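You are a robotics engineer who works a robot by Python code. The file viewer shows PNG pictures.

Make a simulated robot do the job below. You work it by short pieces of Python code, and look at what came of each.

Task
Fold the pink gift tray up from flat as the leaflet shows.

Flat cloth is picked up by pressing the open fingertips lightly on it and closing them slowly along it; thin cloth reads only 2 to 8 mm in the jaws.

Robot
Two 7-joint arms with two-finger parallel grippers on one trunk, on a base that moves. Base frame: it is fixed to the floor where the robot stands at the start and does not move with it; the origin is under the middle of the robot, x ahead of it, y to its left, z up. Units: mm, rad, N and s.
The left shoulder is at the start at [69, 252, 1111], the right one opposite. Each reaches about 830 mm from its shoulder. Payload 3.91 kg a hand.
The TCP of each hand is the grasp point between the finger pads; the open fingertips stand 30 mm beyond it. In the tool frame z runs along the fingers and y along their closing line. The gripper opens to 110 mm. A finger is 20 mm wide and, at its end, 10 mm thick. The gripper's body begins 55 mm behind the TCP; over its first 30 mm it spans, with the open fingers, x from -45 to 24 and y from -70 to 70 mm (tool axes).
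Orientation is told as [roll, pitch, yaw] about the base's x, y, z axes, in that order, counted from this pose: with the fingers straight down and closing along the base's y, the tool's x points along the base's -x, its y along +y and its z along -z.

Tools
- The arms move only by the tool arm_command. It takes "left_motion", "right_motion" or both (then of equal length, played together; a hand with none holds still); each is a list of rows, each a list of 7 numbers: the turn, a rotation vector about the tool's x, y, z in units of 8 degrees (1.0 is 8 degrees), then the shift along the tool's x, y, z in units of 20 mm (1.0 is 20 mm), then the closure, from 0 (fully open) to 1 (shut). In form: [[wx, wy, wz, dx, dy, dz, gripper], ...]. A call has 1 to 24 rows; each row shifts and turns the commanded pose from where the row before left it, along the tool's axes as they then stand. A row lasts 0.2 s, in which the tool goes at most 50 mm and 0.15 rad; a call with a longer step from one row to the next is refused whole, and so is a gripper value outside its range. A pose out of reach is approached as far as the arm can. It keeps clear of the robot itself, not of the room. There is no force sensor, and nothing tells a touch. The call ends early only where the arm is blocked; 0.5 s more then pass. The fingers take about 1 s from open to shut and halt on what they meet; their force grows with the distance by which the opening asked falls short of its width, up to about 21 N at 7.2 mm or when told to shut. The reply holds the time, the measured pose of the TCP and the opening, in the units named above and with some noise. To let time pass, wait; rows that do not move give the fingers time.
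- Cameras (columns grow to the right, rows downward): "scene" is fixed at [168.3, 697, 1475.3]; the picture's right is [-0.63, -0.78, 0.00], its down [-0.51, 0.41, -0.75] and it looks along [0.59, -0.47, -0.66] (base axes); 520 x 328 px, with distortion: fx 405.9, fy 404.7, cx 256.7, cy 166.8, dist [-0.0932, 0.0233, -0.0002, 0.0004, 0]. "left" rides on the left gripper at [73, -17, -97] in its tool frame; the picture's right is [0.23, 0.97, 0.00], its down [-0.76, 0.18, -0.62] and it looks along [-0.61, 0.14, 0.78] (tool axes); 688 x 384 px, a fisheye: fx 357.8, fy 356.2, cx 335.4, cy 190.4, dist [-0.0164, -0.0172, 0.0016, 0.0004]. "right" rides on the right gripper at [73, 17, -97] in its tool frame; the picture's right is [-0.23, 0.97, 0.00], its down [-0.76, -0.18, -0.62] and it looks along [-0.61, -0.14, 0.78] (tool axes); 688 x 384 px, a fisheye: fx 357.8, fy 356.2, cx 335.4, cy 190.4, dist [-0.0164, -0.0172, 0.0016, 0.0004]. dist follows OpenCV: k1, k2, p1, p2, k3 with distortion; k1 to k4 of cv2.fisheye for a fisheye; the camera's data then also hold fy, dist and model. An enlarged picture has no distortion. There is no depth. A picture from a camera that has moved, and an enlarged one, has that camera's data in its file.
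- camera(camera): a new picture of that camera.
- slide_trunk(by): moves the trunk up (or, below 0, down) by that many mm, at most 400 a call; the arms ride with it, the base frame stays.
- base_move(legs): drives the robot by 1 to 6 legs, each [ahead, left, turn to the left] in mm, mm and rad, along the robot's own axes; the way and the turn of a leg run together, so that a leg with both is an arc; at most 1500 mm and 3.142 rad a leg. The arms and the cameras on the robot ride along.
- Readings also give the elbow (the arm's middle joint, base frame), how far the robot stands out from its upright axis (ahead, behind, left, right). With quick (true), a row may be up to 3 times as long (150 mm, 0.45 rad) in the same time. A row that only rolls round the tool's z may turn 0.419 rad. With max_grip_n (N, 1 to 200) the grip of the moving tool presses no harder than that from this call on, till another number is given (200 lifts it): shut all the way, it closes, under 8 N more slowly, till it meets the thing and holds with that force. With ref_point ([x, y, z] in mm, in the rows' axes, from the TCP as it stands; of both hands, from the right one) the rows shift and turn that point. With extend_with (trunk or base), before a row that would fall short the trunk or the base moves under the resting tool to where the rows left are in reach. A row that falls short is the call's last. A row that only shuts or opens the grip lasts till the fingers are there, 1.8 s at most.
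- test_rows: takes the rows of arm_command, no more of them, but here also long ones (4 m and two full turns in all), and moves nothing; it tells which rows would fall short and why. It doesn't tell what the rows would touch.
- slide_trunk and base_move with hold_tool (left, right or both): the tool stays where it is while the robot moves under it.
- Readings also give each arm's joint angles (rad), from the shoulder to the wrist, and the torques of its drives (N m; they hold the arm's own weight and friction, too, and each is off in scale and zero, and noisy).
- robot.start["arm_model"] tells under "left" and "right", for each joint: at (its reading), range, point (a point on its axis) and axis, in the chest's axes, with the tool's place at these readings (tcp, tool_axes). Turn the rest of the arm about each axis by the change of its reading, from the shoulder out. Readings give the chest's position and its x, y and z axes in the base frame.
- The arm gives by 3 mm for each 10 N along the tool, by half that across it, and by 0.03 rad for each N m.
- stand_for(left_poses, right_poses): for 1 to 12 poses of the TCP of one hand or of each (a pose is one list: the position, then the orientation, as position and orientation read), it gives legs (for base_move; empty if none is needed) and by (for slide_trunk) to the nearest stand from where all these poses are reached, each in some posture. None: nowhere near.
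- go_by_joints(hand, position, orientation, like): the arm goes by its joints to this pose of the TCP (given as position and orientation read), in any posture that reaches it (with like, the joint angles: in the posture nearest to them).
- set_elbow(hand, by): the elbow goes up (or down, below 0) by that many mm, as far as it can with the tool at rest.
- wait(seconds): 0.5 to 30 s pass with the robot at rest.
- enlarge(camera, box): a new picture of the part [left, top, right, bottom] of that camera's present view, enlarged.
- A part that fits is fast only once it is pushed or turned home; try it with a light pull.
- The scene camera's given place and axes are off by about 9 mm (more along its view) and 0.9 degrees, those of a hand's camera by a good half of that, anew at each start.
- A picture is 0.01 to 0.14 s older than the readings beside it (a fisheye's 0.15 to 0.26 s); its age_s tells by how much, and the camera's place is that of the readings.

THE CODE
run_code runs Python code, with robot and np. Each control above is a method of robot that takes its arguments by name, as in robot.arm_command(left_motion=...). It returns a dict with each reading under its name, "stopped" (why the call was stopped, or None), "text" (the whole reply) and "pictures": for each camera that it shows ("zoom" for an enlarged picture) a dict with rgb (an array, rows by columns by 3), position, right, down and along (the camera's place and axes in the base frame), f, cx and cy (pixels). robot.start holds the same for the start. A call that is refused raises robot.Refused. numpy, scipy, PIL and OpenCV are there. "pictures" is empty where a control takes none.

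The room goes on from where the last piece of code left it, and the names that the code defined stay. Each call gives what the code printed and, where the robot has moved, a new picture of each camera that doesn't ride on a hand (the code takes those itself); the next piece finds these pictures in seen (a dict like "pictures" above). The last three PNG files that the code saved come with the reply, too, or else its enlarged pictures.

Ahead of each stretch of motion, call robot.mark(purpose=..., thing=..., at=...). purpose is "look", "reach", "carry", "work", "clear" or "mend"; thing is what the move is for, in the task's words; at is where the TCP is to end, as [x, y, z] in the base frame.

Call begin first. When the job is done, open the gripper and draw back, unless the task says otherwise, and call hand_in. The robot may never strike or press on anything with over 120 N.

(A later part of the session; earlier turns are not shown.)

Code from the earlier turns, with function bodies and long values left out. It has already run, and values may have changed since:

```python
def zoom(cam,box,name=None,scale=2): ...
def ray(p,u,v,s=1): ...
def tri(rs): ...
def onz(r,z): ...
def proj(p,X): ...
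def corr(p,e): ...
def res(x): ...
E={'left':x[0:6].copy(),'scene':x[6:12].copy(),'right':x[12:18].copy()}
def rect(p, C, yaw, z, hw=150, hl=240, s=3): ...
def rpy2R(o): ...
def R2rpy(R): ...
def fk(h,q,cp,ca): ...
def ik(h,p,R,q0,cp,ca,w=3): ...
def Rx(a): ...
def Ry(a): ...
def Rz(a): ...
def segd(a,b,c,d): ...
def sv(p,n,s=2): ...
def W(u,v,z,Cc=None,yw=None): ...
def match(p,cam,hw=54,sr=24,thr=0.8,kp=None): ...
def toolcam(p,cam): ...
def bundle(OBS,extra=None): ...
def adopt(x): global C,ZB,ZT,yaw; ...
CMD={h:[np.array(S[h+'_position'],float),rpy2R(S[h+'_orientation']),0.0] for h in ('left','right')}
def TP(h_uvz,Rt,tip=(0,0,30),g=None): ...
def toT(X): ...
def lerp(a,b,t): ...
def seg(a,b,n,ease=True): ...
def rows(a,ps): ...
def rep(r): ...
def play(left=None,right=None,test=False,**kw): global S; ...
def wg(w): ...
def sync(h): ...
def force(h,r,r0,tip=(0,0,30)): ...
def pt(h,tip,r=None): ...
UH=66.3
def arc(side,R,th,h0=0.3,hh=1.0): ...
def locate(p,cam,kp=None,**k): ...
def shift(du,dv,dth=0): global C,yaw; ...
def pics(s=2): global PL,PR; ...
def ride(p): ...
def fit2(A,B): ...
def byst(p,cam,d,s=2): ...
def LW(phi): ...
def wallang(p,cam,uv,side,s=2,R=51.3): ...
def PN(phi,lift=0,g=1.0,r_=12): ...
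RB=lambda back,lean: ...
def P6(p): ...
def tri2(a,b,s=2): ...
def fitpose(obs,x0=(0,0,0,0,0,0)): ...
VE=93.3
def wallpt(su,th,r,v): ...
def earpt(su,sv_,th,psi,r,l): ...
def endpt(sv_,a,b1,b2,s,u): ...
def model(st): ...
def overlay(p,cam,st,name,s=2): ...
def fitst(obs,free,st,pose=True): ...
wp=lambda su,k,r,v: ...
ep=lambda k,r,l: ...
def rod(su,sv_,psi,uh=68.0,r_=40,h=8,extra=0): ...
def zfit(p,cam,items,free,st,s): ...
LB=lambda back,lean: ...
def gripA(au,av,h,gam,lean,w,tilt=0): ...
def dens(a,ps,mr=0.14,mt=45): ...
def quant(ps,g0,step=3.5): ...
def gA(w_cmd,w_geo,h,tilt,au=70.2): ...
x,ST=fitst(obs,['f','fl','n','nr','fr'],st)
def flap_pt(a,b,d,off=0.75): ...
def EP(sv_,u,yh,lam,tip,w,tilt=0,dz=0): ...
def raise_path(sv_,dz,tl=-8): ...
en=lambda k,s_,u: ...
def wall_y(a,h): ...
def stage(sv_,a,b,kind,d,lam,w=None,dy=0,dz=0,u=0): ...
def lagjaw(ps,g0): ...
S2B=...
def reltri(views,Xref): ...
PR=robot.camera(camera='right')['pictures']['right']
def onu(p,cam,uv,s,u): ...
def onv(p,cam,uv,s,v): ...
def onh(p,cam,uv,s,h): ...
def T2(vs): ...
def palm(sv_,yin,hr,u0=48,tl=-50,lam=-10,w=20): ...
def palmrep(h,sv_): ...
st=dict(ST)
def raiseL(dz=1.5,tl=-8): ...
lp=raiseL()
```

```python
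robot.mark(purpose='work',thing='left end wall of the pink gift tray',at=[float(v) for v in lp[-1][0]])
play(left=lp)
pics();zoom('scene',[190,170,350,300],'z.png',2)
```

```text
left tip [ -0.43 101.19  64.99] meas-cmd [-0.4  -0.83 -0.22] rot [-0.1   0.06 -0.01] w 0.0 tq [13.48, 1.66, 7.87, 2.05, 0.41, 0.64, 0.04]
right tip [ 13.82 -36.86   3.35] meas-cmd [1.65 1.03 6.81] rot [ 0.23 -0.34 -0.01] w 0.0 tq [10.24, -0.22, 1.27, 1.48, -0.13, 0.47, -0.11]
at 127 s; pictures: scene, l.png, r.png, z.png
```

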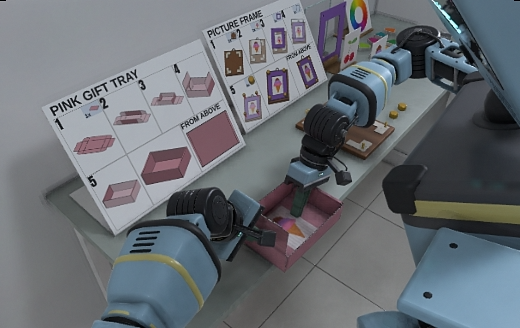

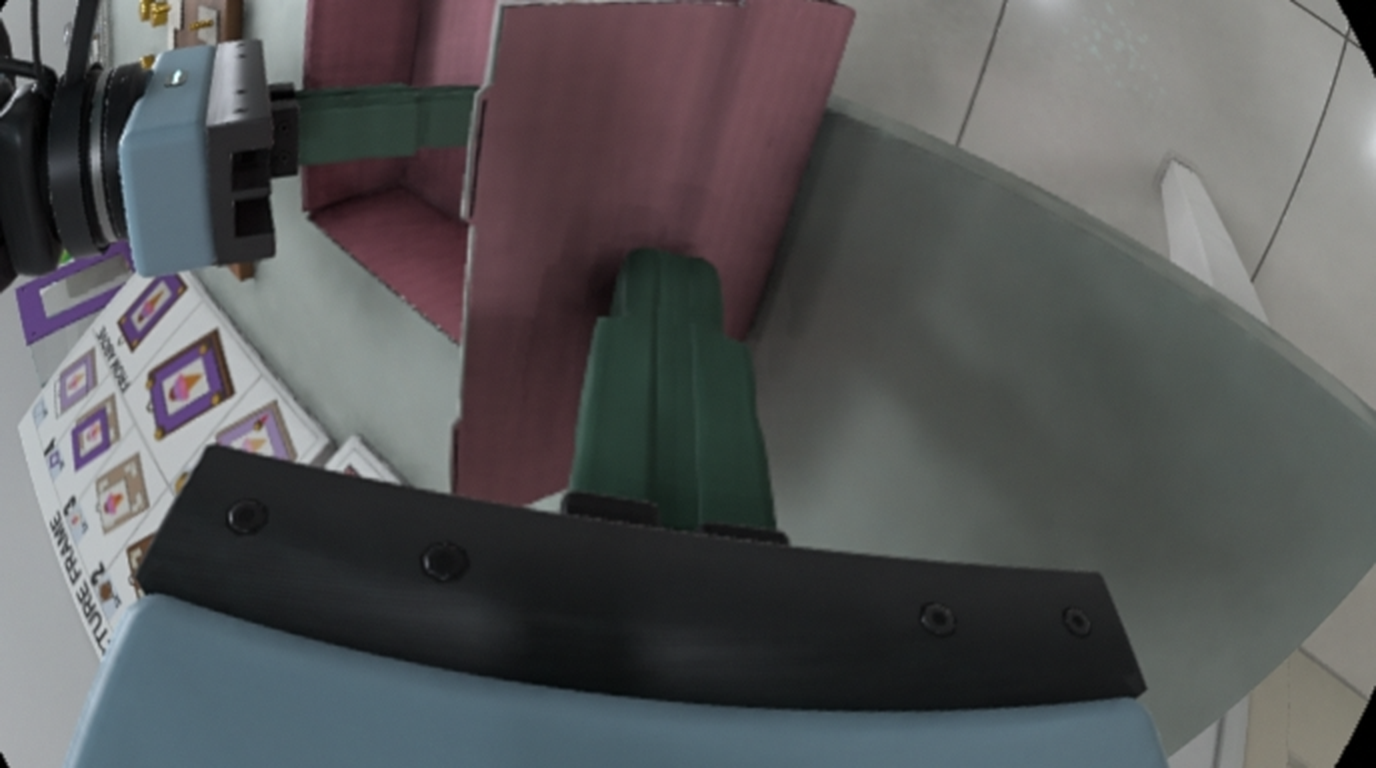

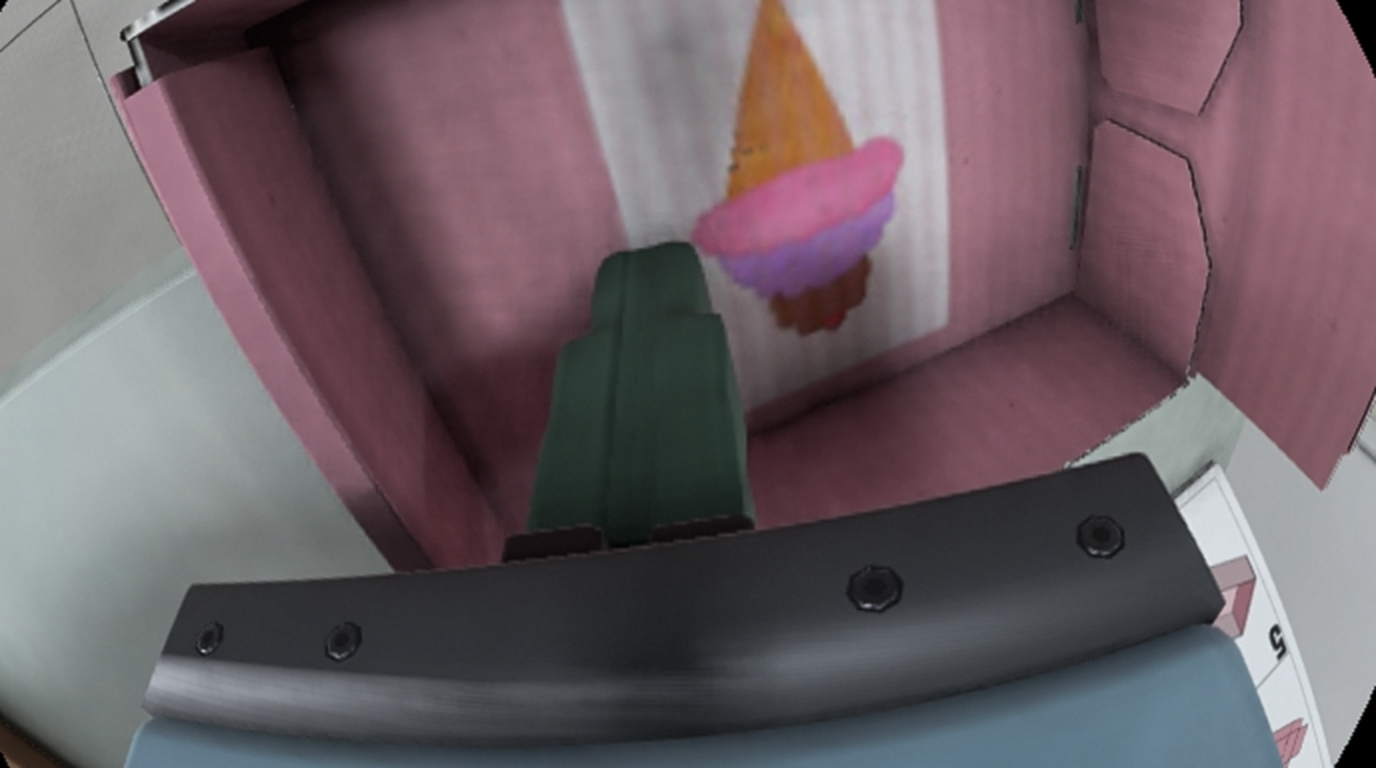

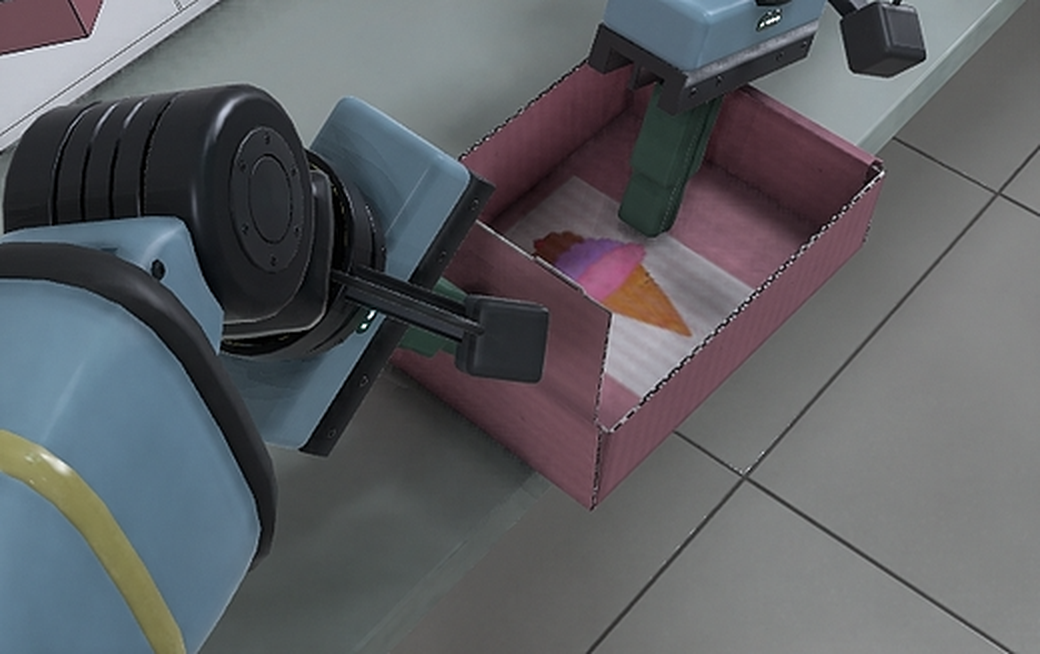

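```python
ZS=zoom('scene',[250,170,350,260],'z1.png',2)
ZR=zoom('right',[490,0,688,250],'z2.png',2)
st.update(la=86,lb=25)
overlay(PL,'left',st,'z3.png')
```

```text
at 127 s; pictures: z1.png, z2.png, z3.png
```

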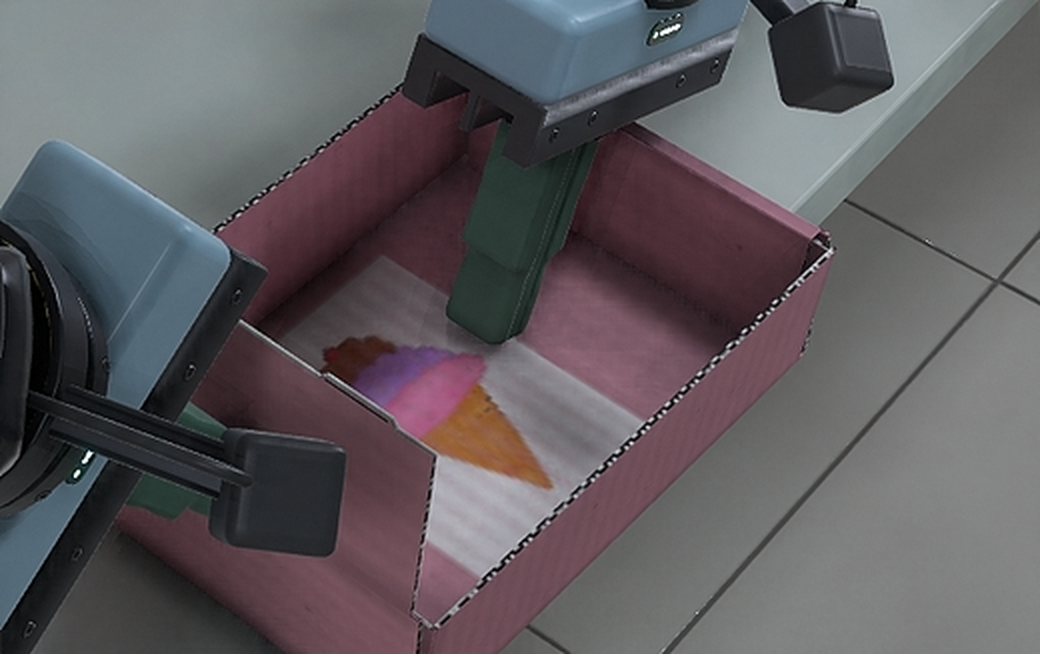

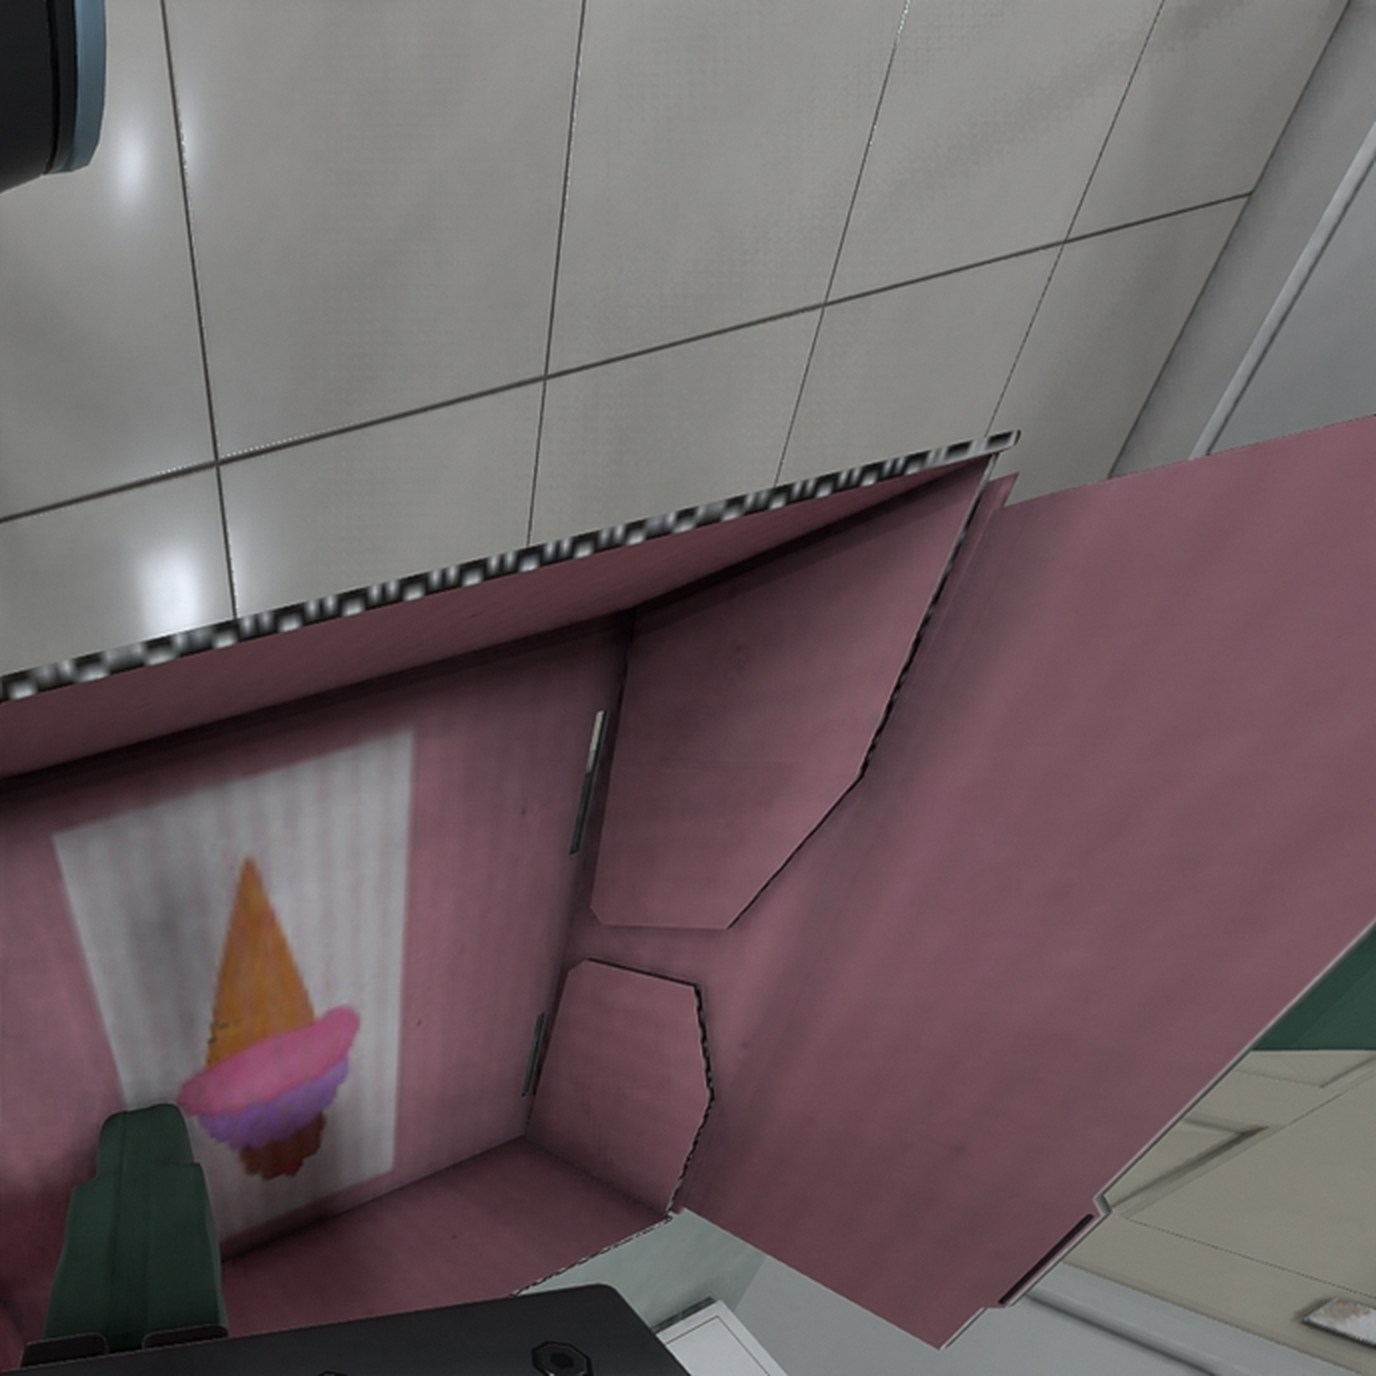

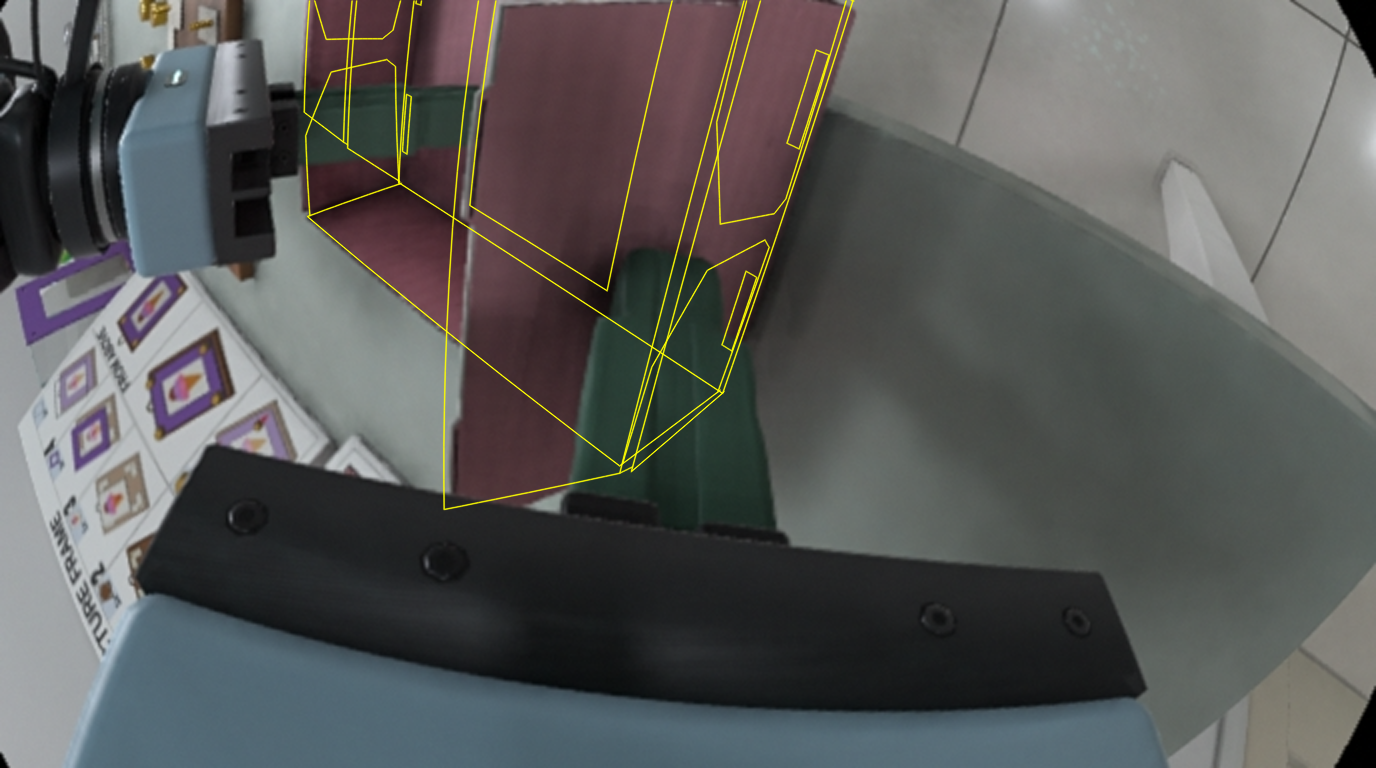

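```python
items=[((-55.9,-39.7),(55,836)),((-55.9,39.7),(414,729)),((55.9,39.7),(392,1171)),((-49.5,89),(598,712)),((-21.3,89),(570,852)),((21.3,89),(538,1015)),((49.5,89),(523,1094)),
(ep('nl',48,37),(862,777)),(ep('nl',34,62),(729,928)),(ep('fl',48,37),(710,1095)),(ep('fl',34,62),(695,988)),(wp(-1,'n',51.3,VE),(1008,440)),(wp(1,'f',51.3,VE),(670,1215)),(en('l',53,-66),(1018,474)),(en('l',107.5,60.8),(940,1349))]
xx=zfit(ZR,'right',items,['n','f','nl','fl','la','lb'],st,2)
items=[((55.9,-39.7),(383,256)),(wp(-1,'n',51.3,VE),(433,628)),(wp(-1,'n',51.3,-VE),(831,250)),(lambda s:np.array([-UH-.7,-VE,0.5]),(802,354)),(en('l',107.5,-60.8),(436,456)),(en('l',53,-66),(420,622))]
zfit(ZS,'scene',items,['n','la','lb'],st,2)
```

```text
pose [ 1.49  0.46 -0.05] {'n': 85.3, 'f': 87.0, 'nl': 89.5, 'fl': 90.5, 'la': 88.5, 'lb': 13.1} rms 1.44
pose [-0.43 -0.79 -0.16] {'n': 86.4, 'la': 89.4, 'lb': 10.4} rms 1.0
at 127 s; pictures: none, as the robot has not moved
```

```python
S2AL=[(87,17,'K',18,38,6),(87,24,'K',26,38,16),(86.5,32,'K',34,37,27),(86,41,'K',40,36,37),(85.5,51,'K',42,35,45),(84.5,61,'K',42,35,50),(84,72,'P',32,34,50),(84,84,'P',32,32,46),(84,95,'P',32,30,None)]
lp=[stage(1,*s_,dy=1,dz=0.5) for s_ in S2AL]
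for q in lp:
    w=(1-q[2])*110
    print([toT(q[0]+q[1]@np.array(t,float)).round(1).tolist() for t in ((0,-w/2-10,30),(0,-w/2,30),(0,w/2,30),(0,57,-55))],round(w,1))
g0=CMD['left'][2]
lp=lagjaw(quant(lp,g0),g0)
robot.mark(purpose='work',thing='left end flap of the pink gift tray',at=[float(v) for v in lp[-1][0]])
play(left=lp+[lp[-1]])
pics();ZR=zoom('right',[490,0,688,250],'z.png',2)
```

```text
[[0.0, 94.5, 76.6], [0.0, 102.4, 70.4], [-0.0, 107.1, 66.8], [0.0, 202.0, 100.5]] 6.0
[[-0.0, 89.2, 83.5], [-0.0, 97.1, 77.3], [-0.0, 109.7, 67.5], [-0.0, 200.6, 104.3]] 16.0
[[-0.0, 82.4, 89.1], [-0.0, 90.4, 83.1], [0.0, 112.0, 66.8], [-0.0, 197.9, 108.5]] 27.0
[[-0.0, 74.7, 91.1], [0.0, 82.8, 85.2], [0.0, 112.7, 63.5], [0.0, 193.8, 109.6]] 37.0
[[-0.0, 68.3, 88.0], [0.0, 76.5, 82.3], [0.0, 113.3, 56.5], [-0.0, 190.4, 106.3]] 45.0
[[0.0, 64.7, 82.8], [0.0, 72.9, 77.0], [0.0, 113.8, 48.3], [0.0, 188.8, 99.6]] 50.0
[[-0.0, 61.7, 77.4], [-0.0, 70.0, 71.8], [-0.0, 111.5, 43.9], [-0.0, 185.5, 96.4]] 50.0
[[0.0, 58.9, 70.5], [0.0, 67.4, 65.2], [0.0, 106.4, 40.9], [0.0, 180.3, 94.9]] 46.0
[[0.0, 57.5, 63.9], [0.0, 66.2, 58.9], [-0.0, 100.5, 39.0], [0.0, 175.2, 94.1]] 39.7
left tip [-0.21 81.72 49.99] meas-cmd [-0.3  -1.52  0.97] rot [-0.25 -0.17  0.05] w 40.0 tq [13.7, 0.86, 8.21, 0.39, 0.03, 0.23, -0.05]
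right tip [ 13.89 -36.76   3.35] meas-cmd [1.67 1.12 6.81] rot [ 0.23 -0.46 -0.01] w 0.0 tq [10.49, -0.4, 1.49, 1.59, -0.04, 0.46, -0.04]
at 129 s; pictures: scene, l.png, r.png, z.png
```

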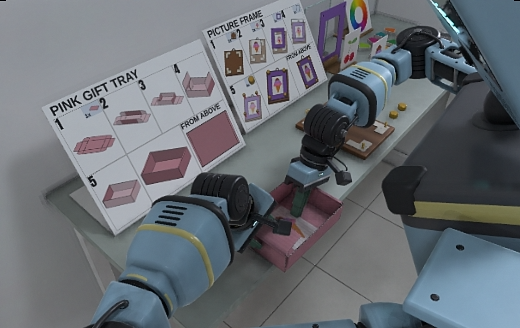

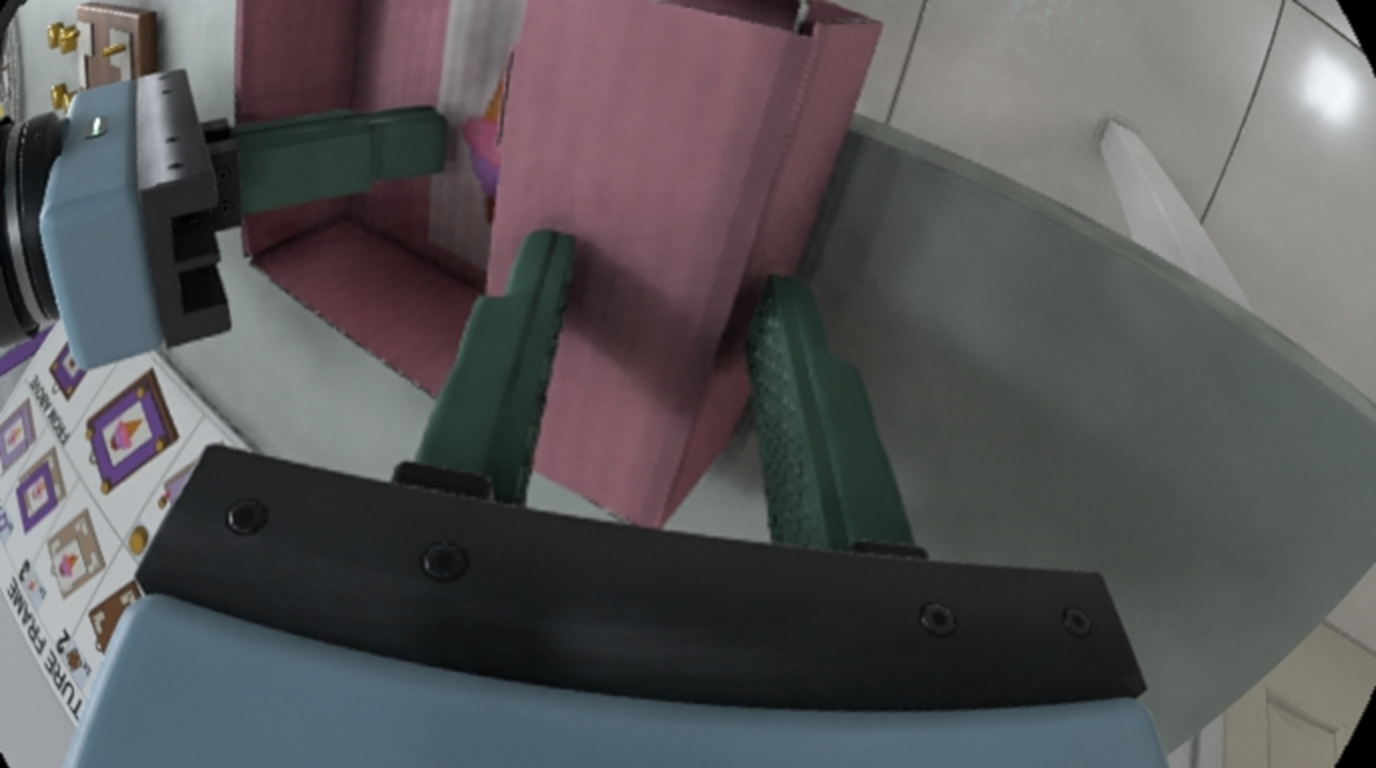

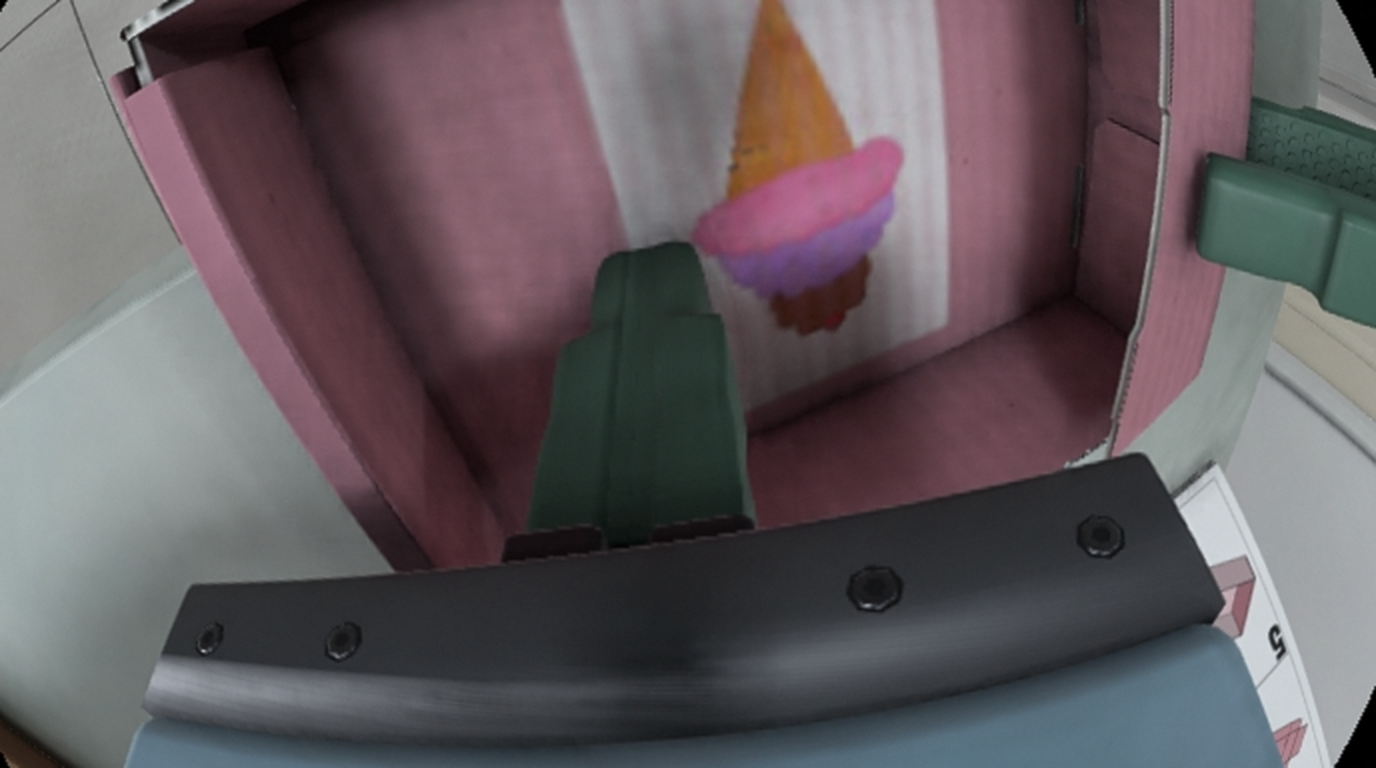

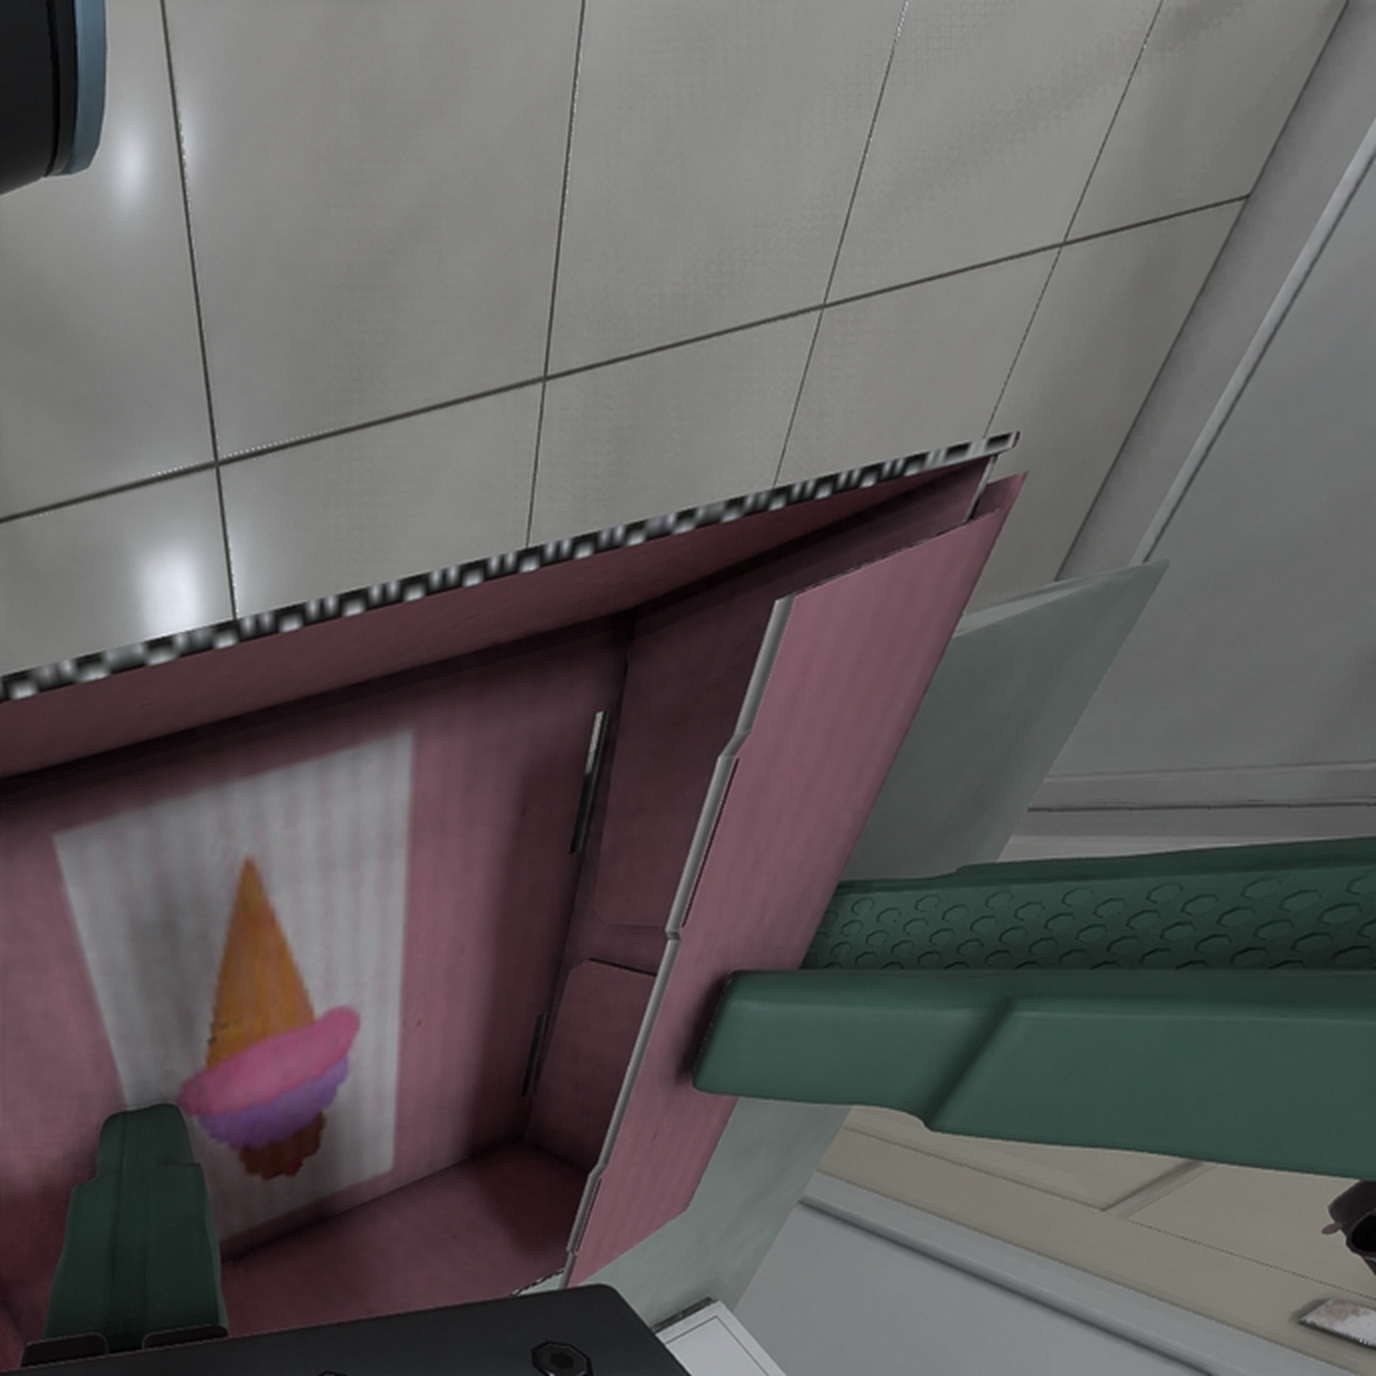

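```python
lp=[stage(1,*s_,dy=1.5,dz=0) for s_ in S2B]
g0=CMD['left'][2]
e_=lp[-1];w_=(1-e_[2])*110;t0=toT(e_[0]+e_[1]@np.array([0,-w_/2,30.]));print(t0,w_)
A=palm(1,87.5,65,49.5);tA=toT(A[0]+A[1]@np.array([0,-10,30.]));print(tA)
n=9
for t in np.arange(1,n+1)/n:
    s_=0.7*t+0.3*(0.5-0.5*np.cos(np.pi*t))
    w=w_+(20-w_)*(1 if t>0.3 else 0)
    lp.append(EP(1,49.5*s_,(t0[1]+(87.5-t0[1])*s_,t0[2]+(tA[2]-t0[2])*s_),1-11*s_,(0,w/2,30),w,-50*s_))
for q in lp:
    w=(1-q[2])*110
    print([toT(q[0]+q[1]@np.array(t,float)).round(1).tolist() for t in ((0,-w/2,30),(0,w/2,30),(0,w/2,-10),(21.5,-57,-55),(73,-17,-97))],round(w,1))
lp=lagjaw(quant(lp,g0),g0)
print([round((1-q[2])*110,1) for q in lp])
play(left=lp+[palm(1,93,57,49.5),palm(1,94,41,49.5)],test=True)
```

```text
[-0.   84.55 20.81] 13.542474686613303
[49.5  87.5  25.54]
[[0.0, 66.2, 52.2], [0.0, 100.4, 35.5], [0.0, 117.9, 71.5], [-21.5, 69.3, 145.3], [-73.0, 123.7, 165.5]] 38.1
[[-0.0, 66.9, 45.7], [-0.0, 99.8, 32.4], [0.0, 114.8, 69.5], [-21.5, 62.4, 139.2], [-73.0, 115.2, 163.1]] 35.5
[[-0.0, 69.3, 39.7], [-0.0, 99.7, 30.5], [-0.0, 111.3, 68.7], [-21.5, 54.8, 133.0], [-73.0, 105.3, 161.5]] 31.7
[[0.0, 72.7, 34.4], [0.0, 99.5, 28.7], [0.0, 107.8, 67.8], [-21.5, 48.0, 126.5], [-73.0, 95.9, 159.3]] 27.4
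[[0.0, 75.9, 28.6], [0.0, 98.8, 25.8], [0.0, 103.7, 65.5], [-21.5, 41.2, 118.5], [-73.0, 86.0, 155.3]] 23.0
[[-0.0, 80.3, 24.3], [-0.0, 98.6, 23.4], [0.0, 100.7, 63.3], [-21.5, 37.0, 111.7], [-73.0, 79.1, 151.6]] 18.4
[[-0.0, 84.5, 20.8], [0.0, 98.1, 20.6], [-0.0, 98.8, 60.6], [-21.5, 35.8, 106.7], [-73.0, 76.5, 148.0]] 13.5
[[4.3, 84.8, 21.2], [4.3, 98.3, 21.2], [1.3, 98.4, 61.1], [-23.6, 34.6, 104.4], [-78.1, 74.7, 142.3]] 13.5
[[9.4, 85.1, 21.7], [9.4, 98.7, 22.0], [2.8, 97.9, 61.4], [-25.7, 33.3, 101.0], [-83.6, 72.5, 134.7]] 13.5
[[15.3, 85.5, 22.3], [15.0, 105.4, 23.1], [4.4, 103.8, 61.6], [-27.5, 35.0, 96.5], [-88.8, 73.2, 124.9]] 20.0
[[21.5, 85.8, 22.9], [21.0, 105.8, 24.1], [6.3, 103.1, 61.2], [-28.7, 33.3, 90.8], [-93.1, 70.5, 113.1]] 20.0
[[28.0, 86.2, 23.5], [27.1, 106.1, 25.1], [8.3, 102.5, 60.2], [-29.0, 31.7, 84.1], [-95.9, 67.7, 99.8]] 20.0
[[34.2, 86.6, 24.1], [32.9, 106.5, 26.0], [10.4, 101.9, 58.7], [-28.3, 30.1, 76.9], [-97.0, 65.0, 85.8]] 20.0
[[40.1, 86.9, 24.6], [38.3, 106.7, 26.7], [12.6, 101.2, 56.9], [-26.7, 28.7, 69.8], [-96.5, 62.5, 72.2]] 20.0
[[45.2, 87.2, 25.1], [43.0, 107.0, 27.3], [14.7, 100.7, 54.9], [-24.6, 27.5, 63.3], [-94.7, 60.4, 59.8]] 20.0
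[[49.5, 87.5, 25.5], [46.8, 107.2, 27.8], [16.7, 100.3, 53.1], [-22.2, 26.5, 57.6], [-92.3, 58.6, 49.2]] 20.0
[np.float64(39.7), np.float64(39.7), np.float64(35.5), np.float64(31.7), np.float64(27.4), np.float64(23.0), np.float64(18.4), np.float64(13.5), np.float64(13.5), np.float64(13.5), np.float64(20.0), np.float64(20.0), np.float64(20.0), np.float64(20.0), np.float64(20.0), np.float64(20.0), np.float64(20.0)]
every row is in reach
at 129 s; pictures: scene
```

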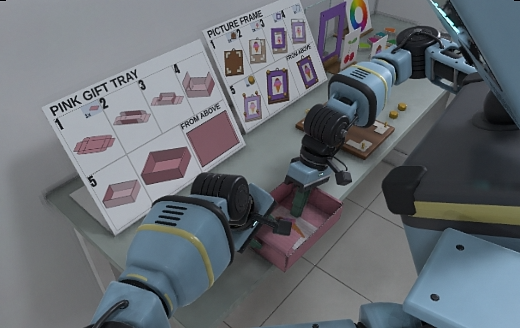

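```python
WL=19.5
lp=[stage(1,*s_,dy=1.5,dz=0) for s_ in S2B[:5]]+[stage(1,*s_,w=WL,dy=1.5,dz=0) for s_ in S2B[5:]]
e_=lp[-1];t0=toT(e_[0]+e_[1]@np.array([0,-WL/2,30.]))
A=palm(1,87.5,65,49.5,w=WL);tA=toT(A[0]+A[1]@np.array([0,-WL/2,30.]))
for t in np.arange(1,n+1)/n:
    s_=0.7*t+0.3*(0.5-0.5*np.cos(np.pi*t))
    lp.append(EP(1,49.5*s_,(t0[1]+(87.5-t0[1])*s_,t0[2]+(tA[2]-t0[2])*s_),1-11*s_,(0,WL/2,30),WL,-50*s_))
lp=lagjaw(quant(lp,g0),g0)
print([round(float(1-q[2])*110,1) for q in lp])
robot.mark(purpose='work',thing='left end flap of the pink gift tray',at=[float(v) for v in lp[-1][0]])
play(left=lp+[lp[-1]]);palmrep('left',1)
pics();ZR=zoom('right',[490,0,688,250],'z.png',2)
```

```text
[39.7, 39.7, 35.5, 31.7, 27.4, 23.0, 19.5, 19.5, 19.5, 19.5, 19.5, 19.5, 19.5, 19.5, 19.5, 19.5, 19.5]
left tip [42.73 95.09 29.12] meas-cmd [-5.41 -1.57  2.68] rot [-0.46  0.38 -0.73] w 22.3 tq [13.42, 0.41, 5.36, -1.42, -0.88, -0.05, 0.01]
right tip [ 14.56 -35.74   3.58] meas-cmd [2.11 2.07 7.01] rot [ 0.4  -0.92 -0.  ] w 0.0 tq [9.43, -0.38, 0.99, 3.35, 0.69, 1.06, -0.05]
rail over spine [-36.3  91.5  68.1] slope 6.0 tip in [44.1 84.1 28. ] low [37.6 84.1 20.3] outer pad at top [-19.2  94.7  68.7]
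at 133 s; pictures: scene, l.png, r.png, z.png
```

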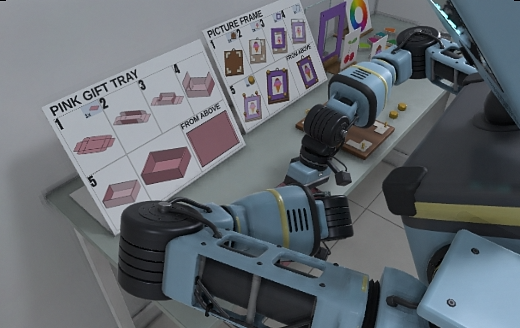

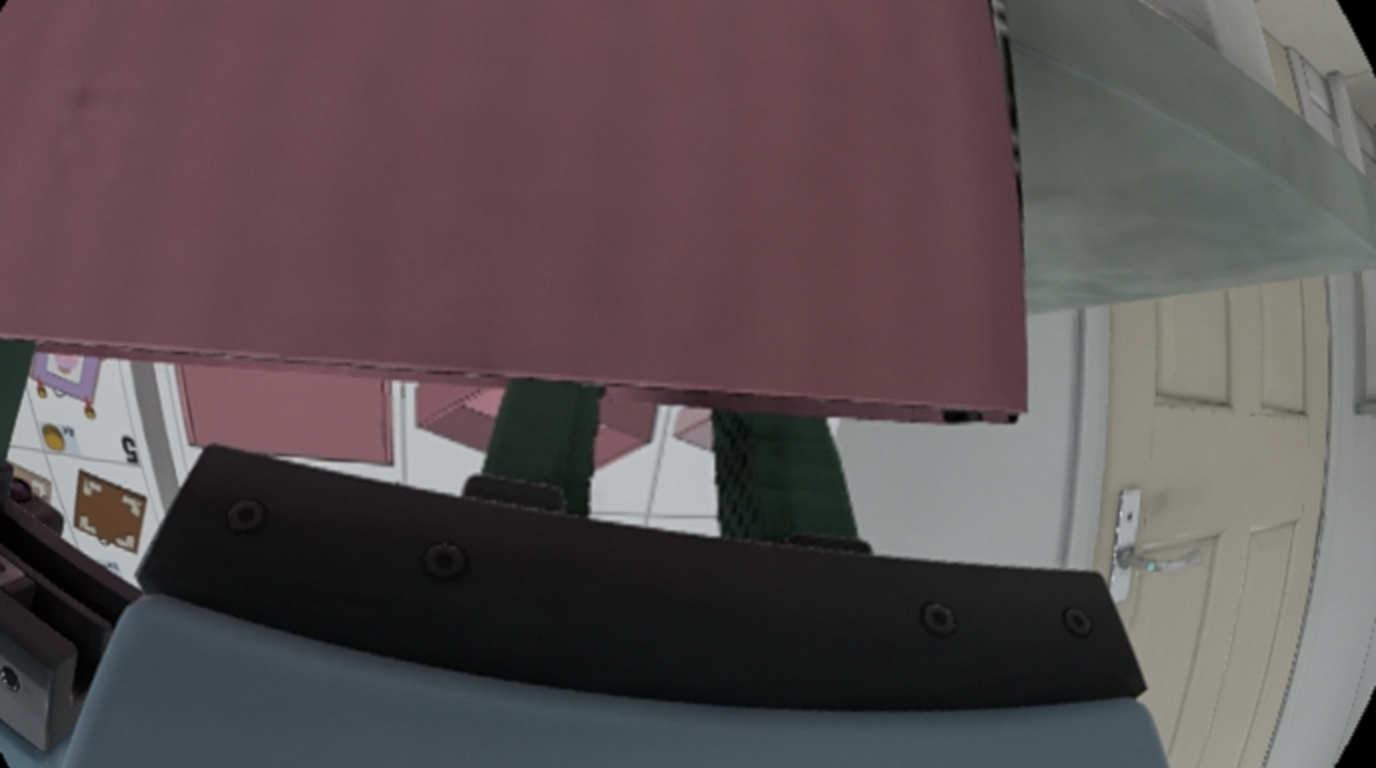

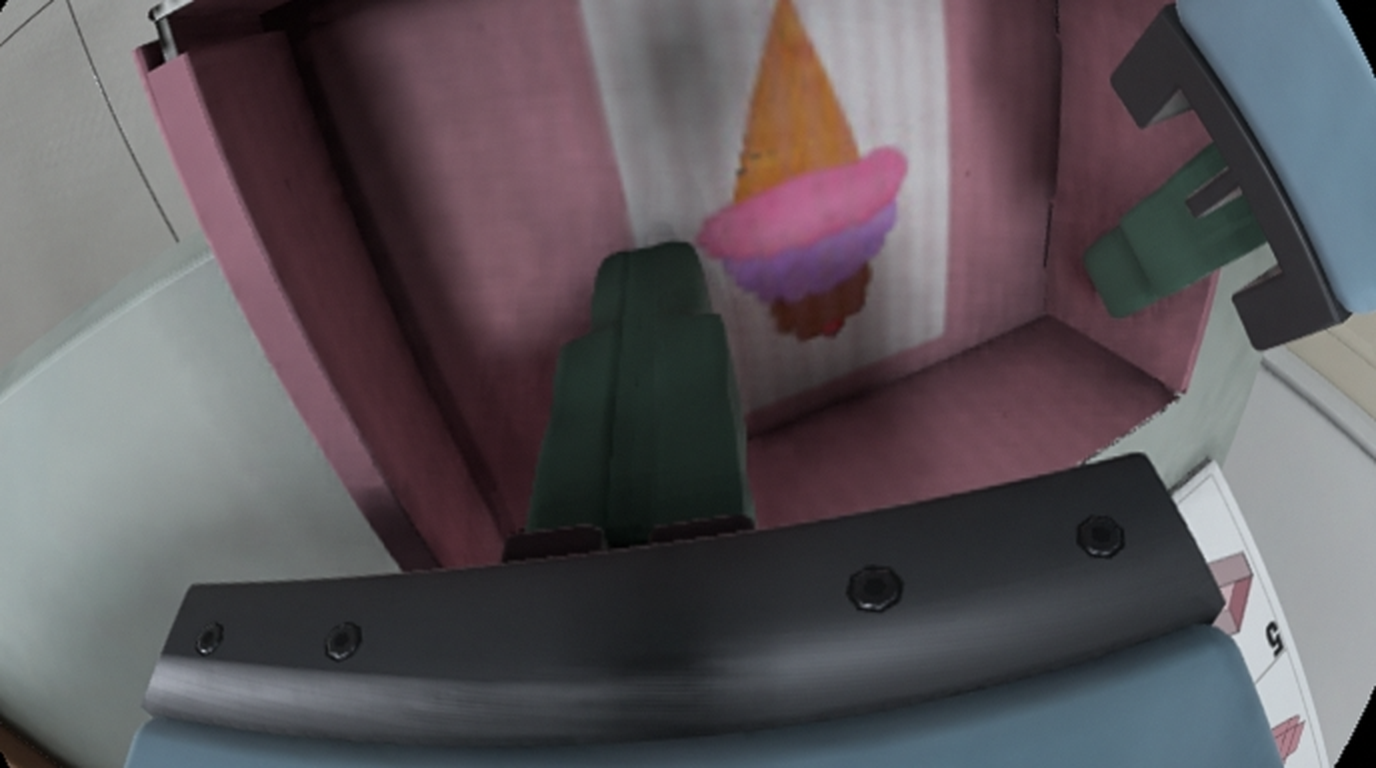

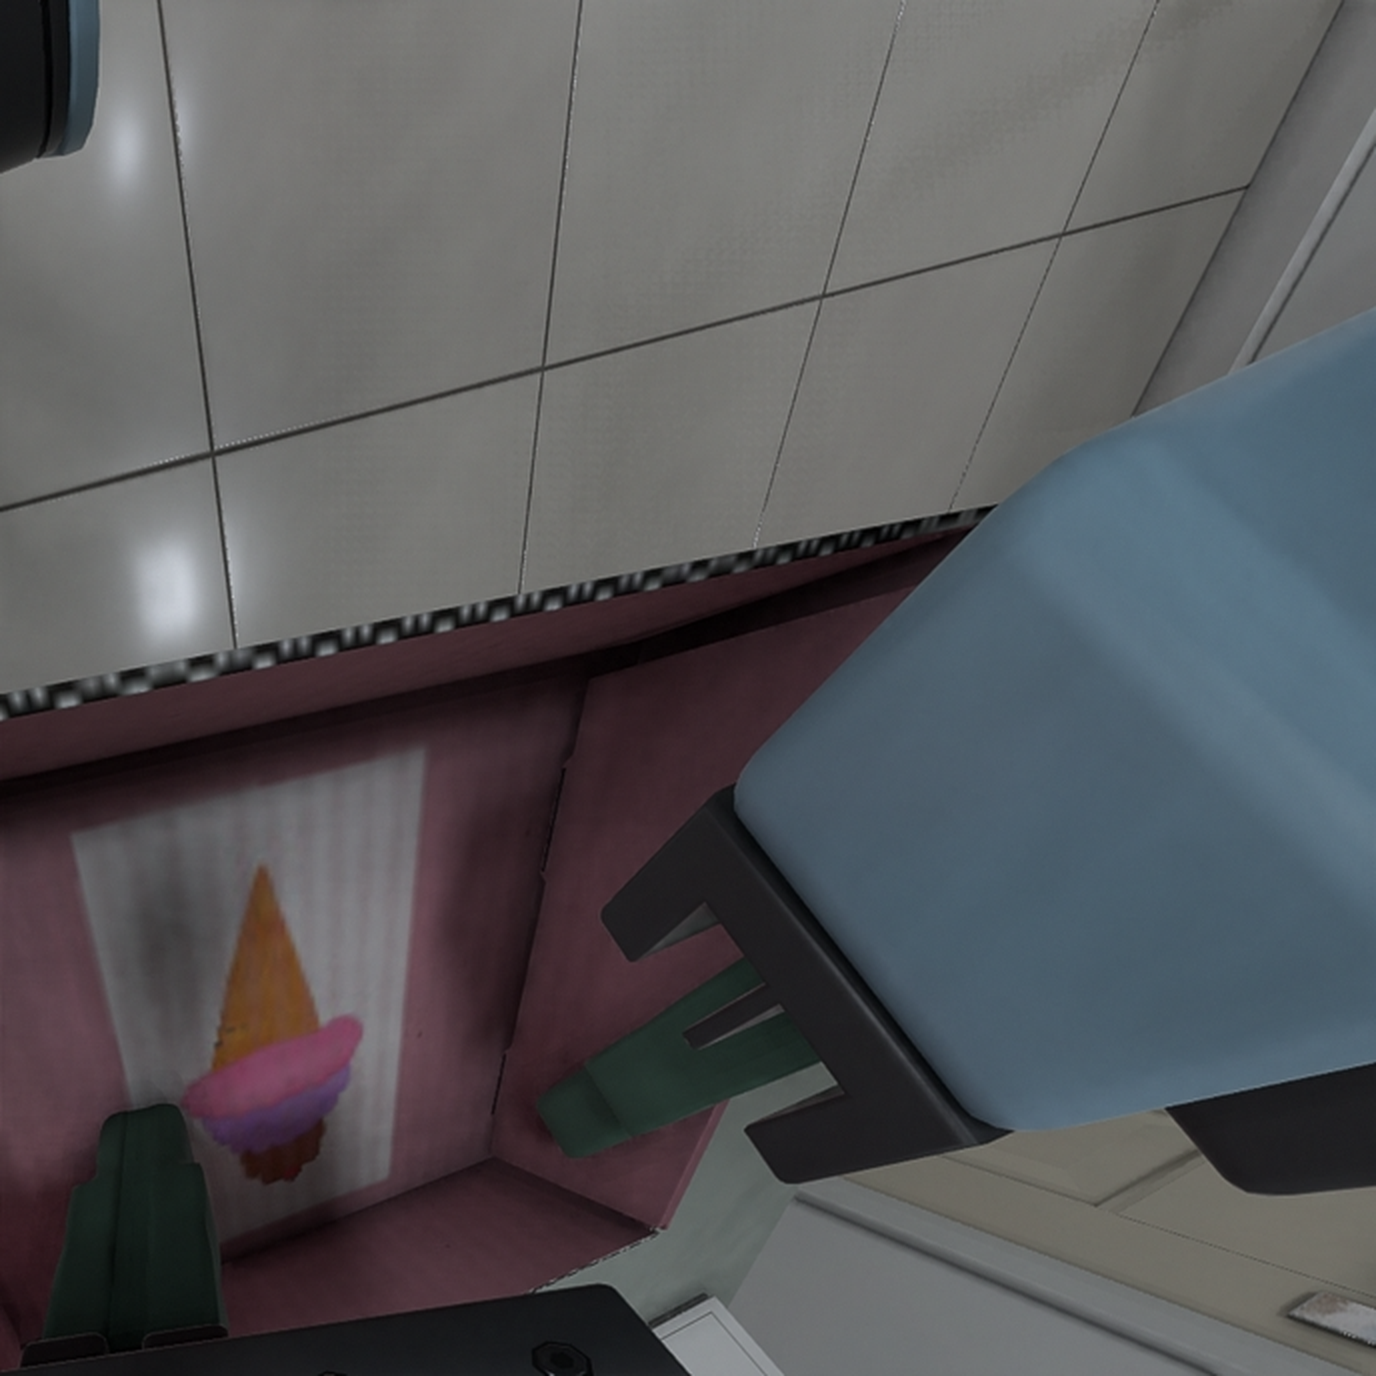

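```python
ZA=zoom('left',[455,180,525,235],'z1.png',2)
Z2=zoom('right',[505,85,555,170],'z2.png',2)
Z3=zoom('right',[505,0,555,40],'z3.png',2)
print('cam',toT(corr(ZA,E['left'])['position']))
items=[((-55.9,-39.7),(74,833)),((-55.9,39.7),(426,746)),((55.9,39.7),(387,1179)),(wp(1,'f',51.3,VE),(660,1229))]
xx=zfit(ZR,'right',items,['f'],st,2)
```

```text
cam [-104.85   57.45   53.68]
pose [ 3.5   1.53 -2.76] {'f': 90.4} rms 0.87
at 133 s; pictures: z1.png, z2.png, z3.png
```

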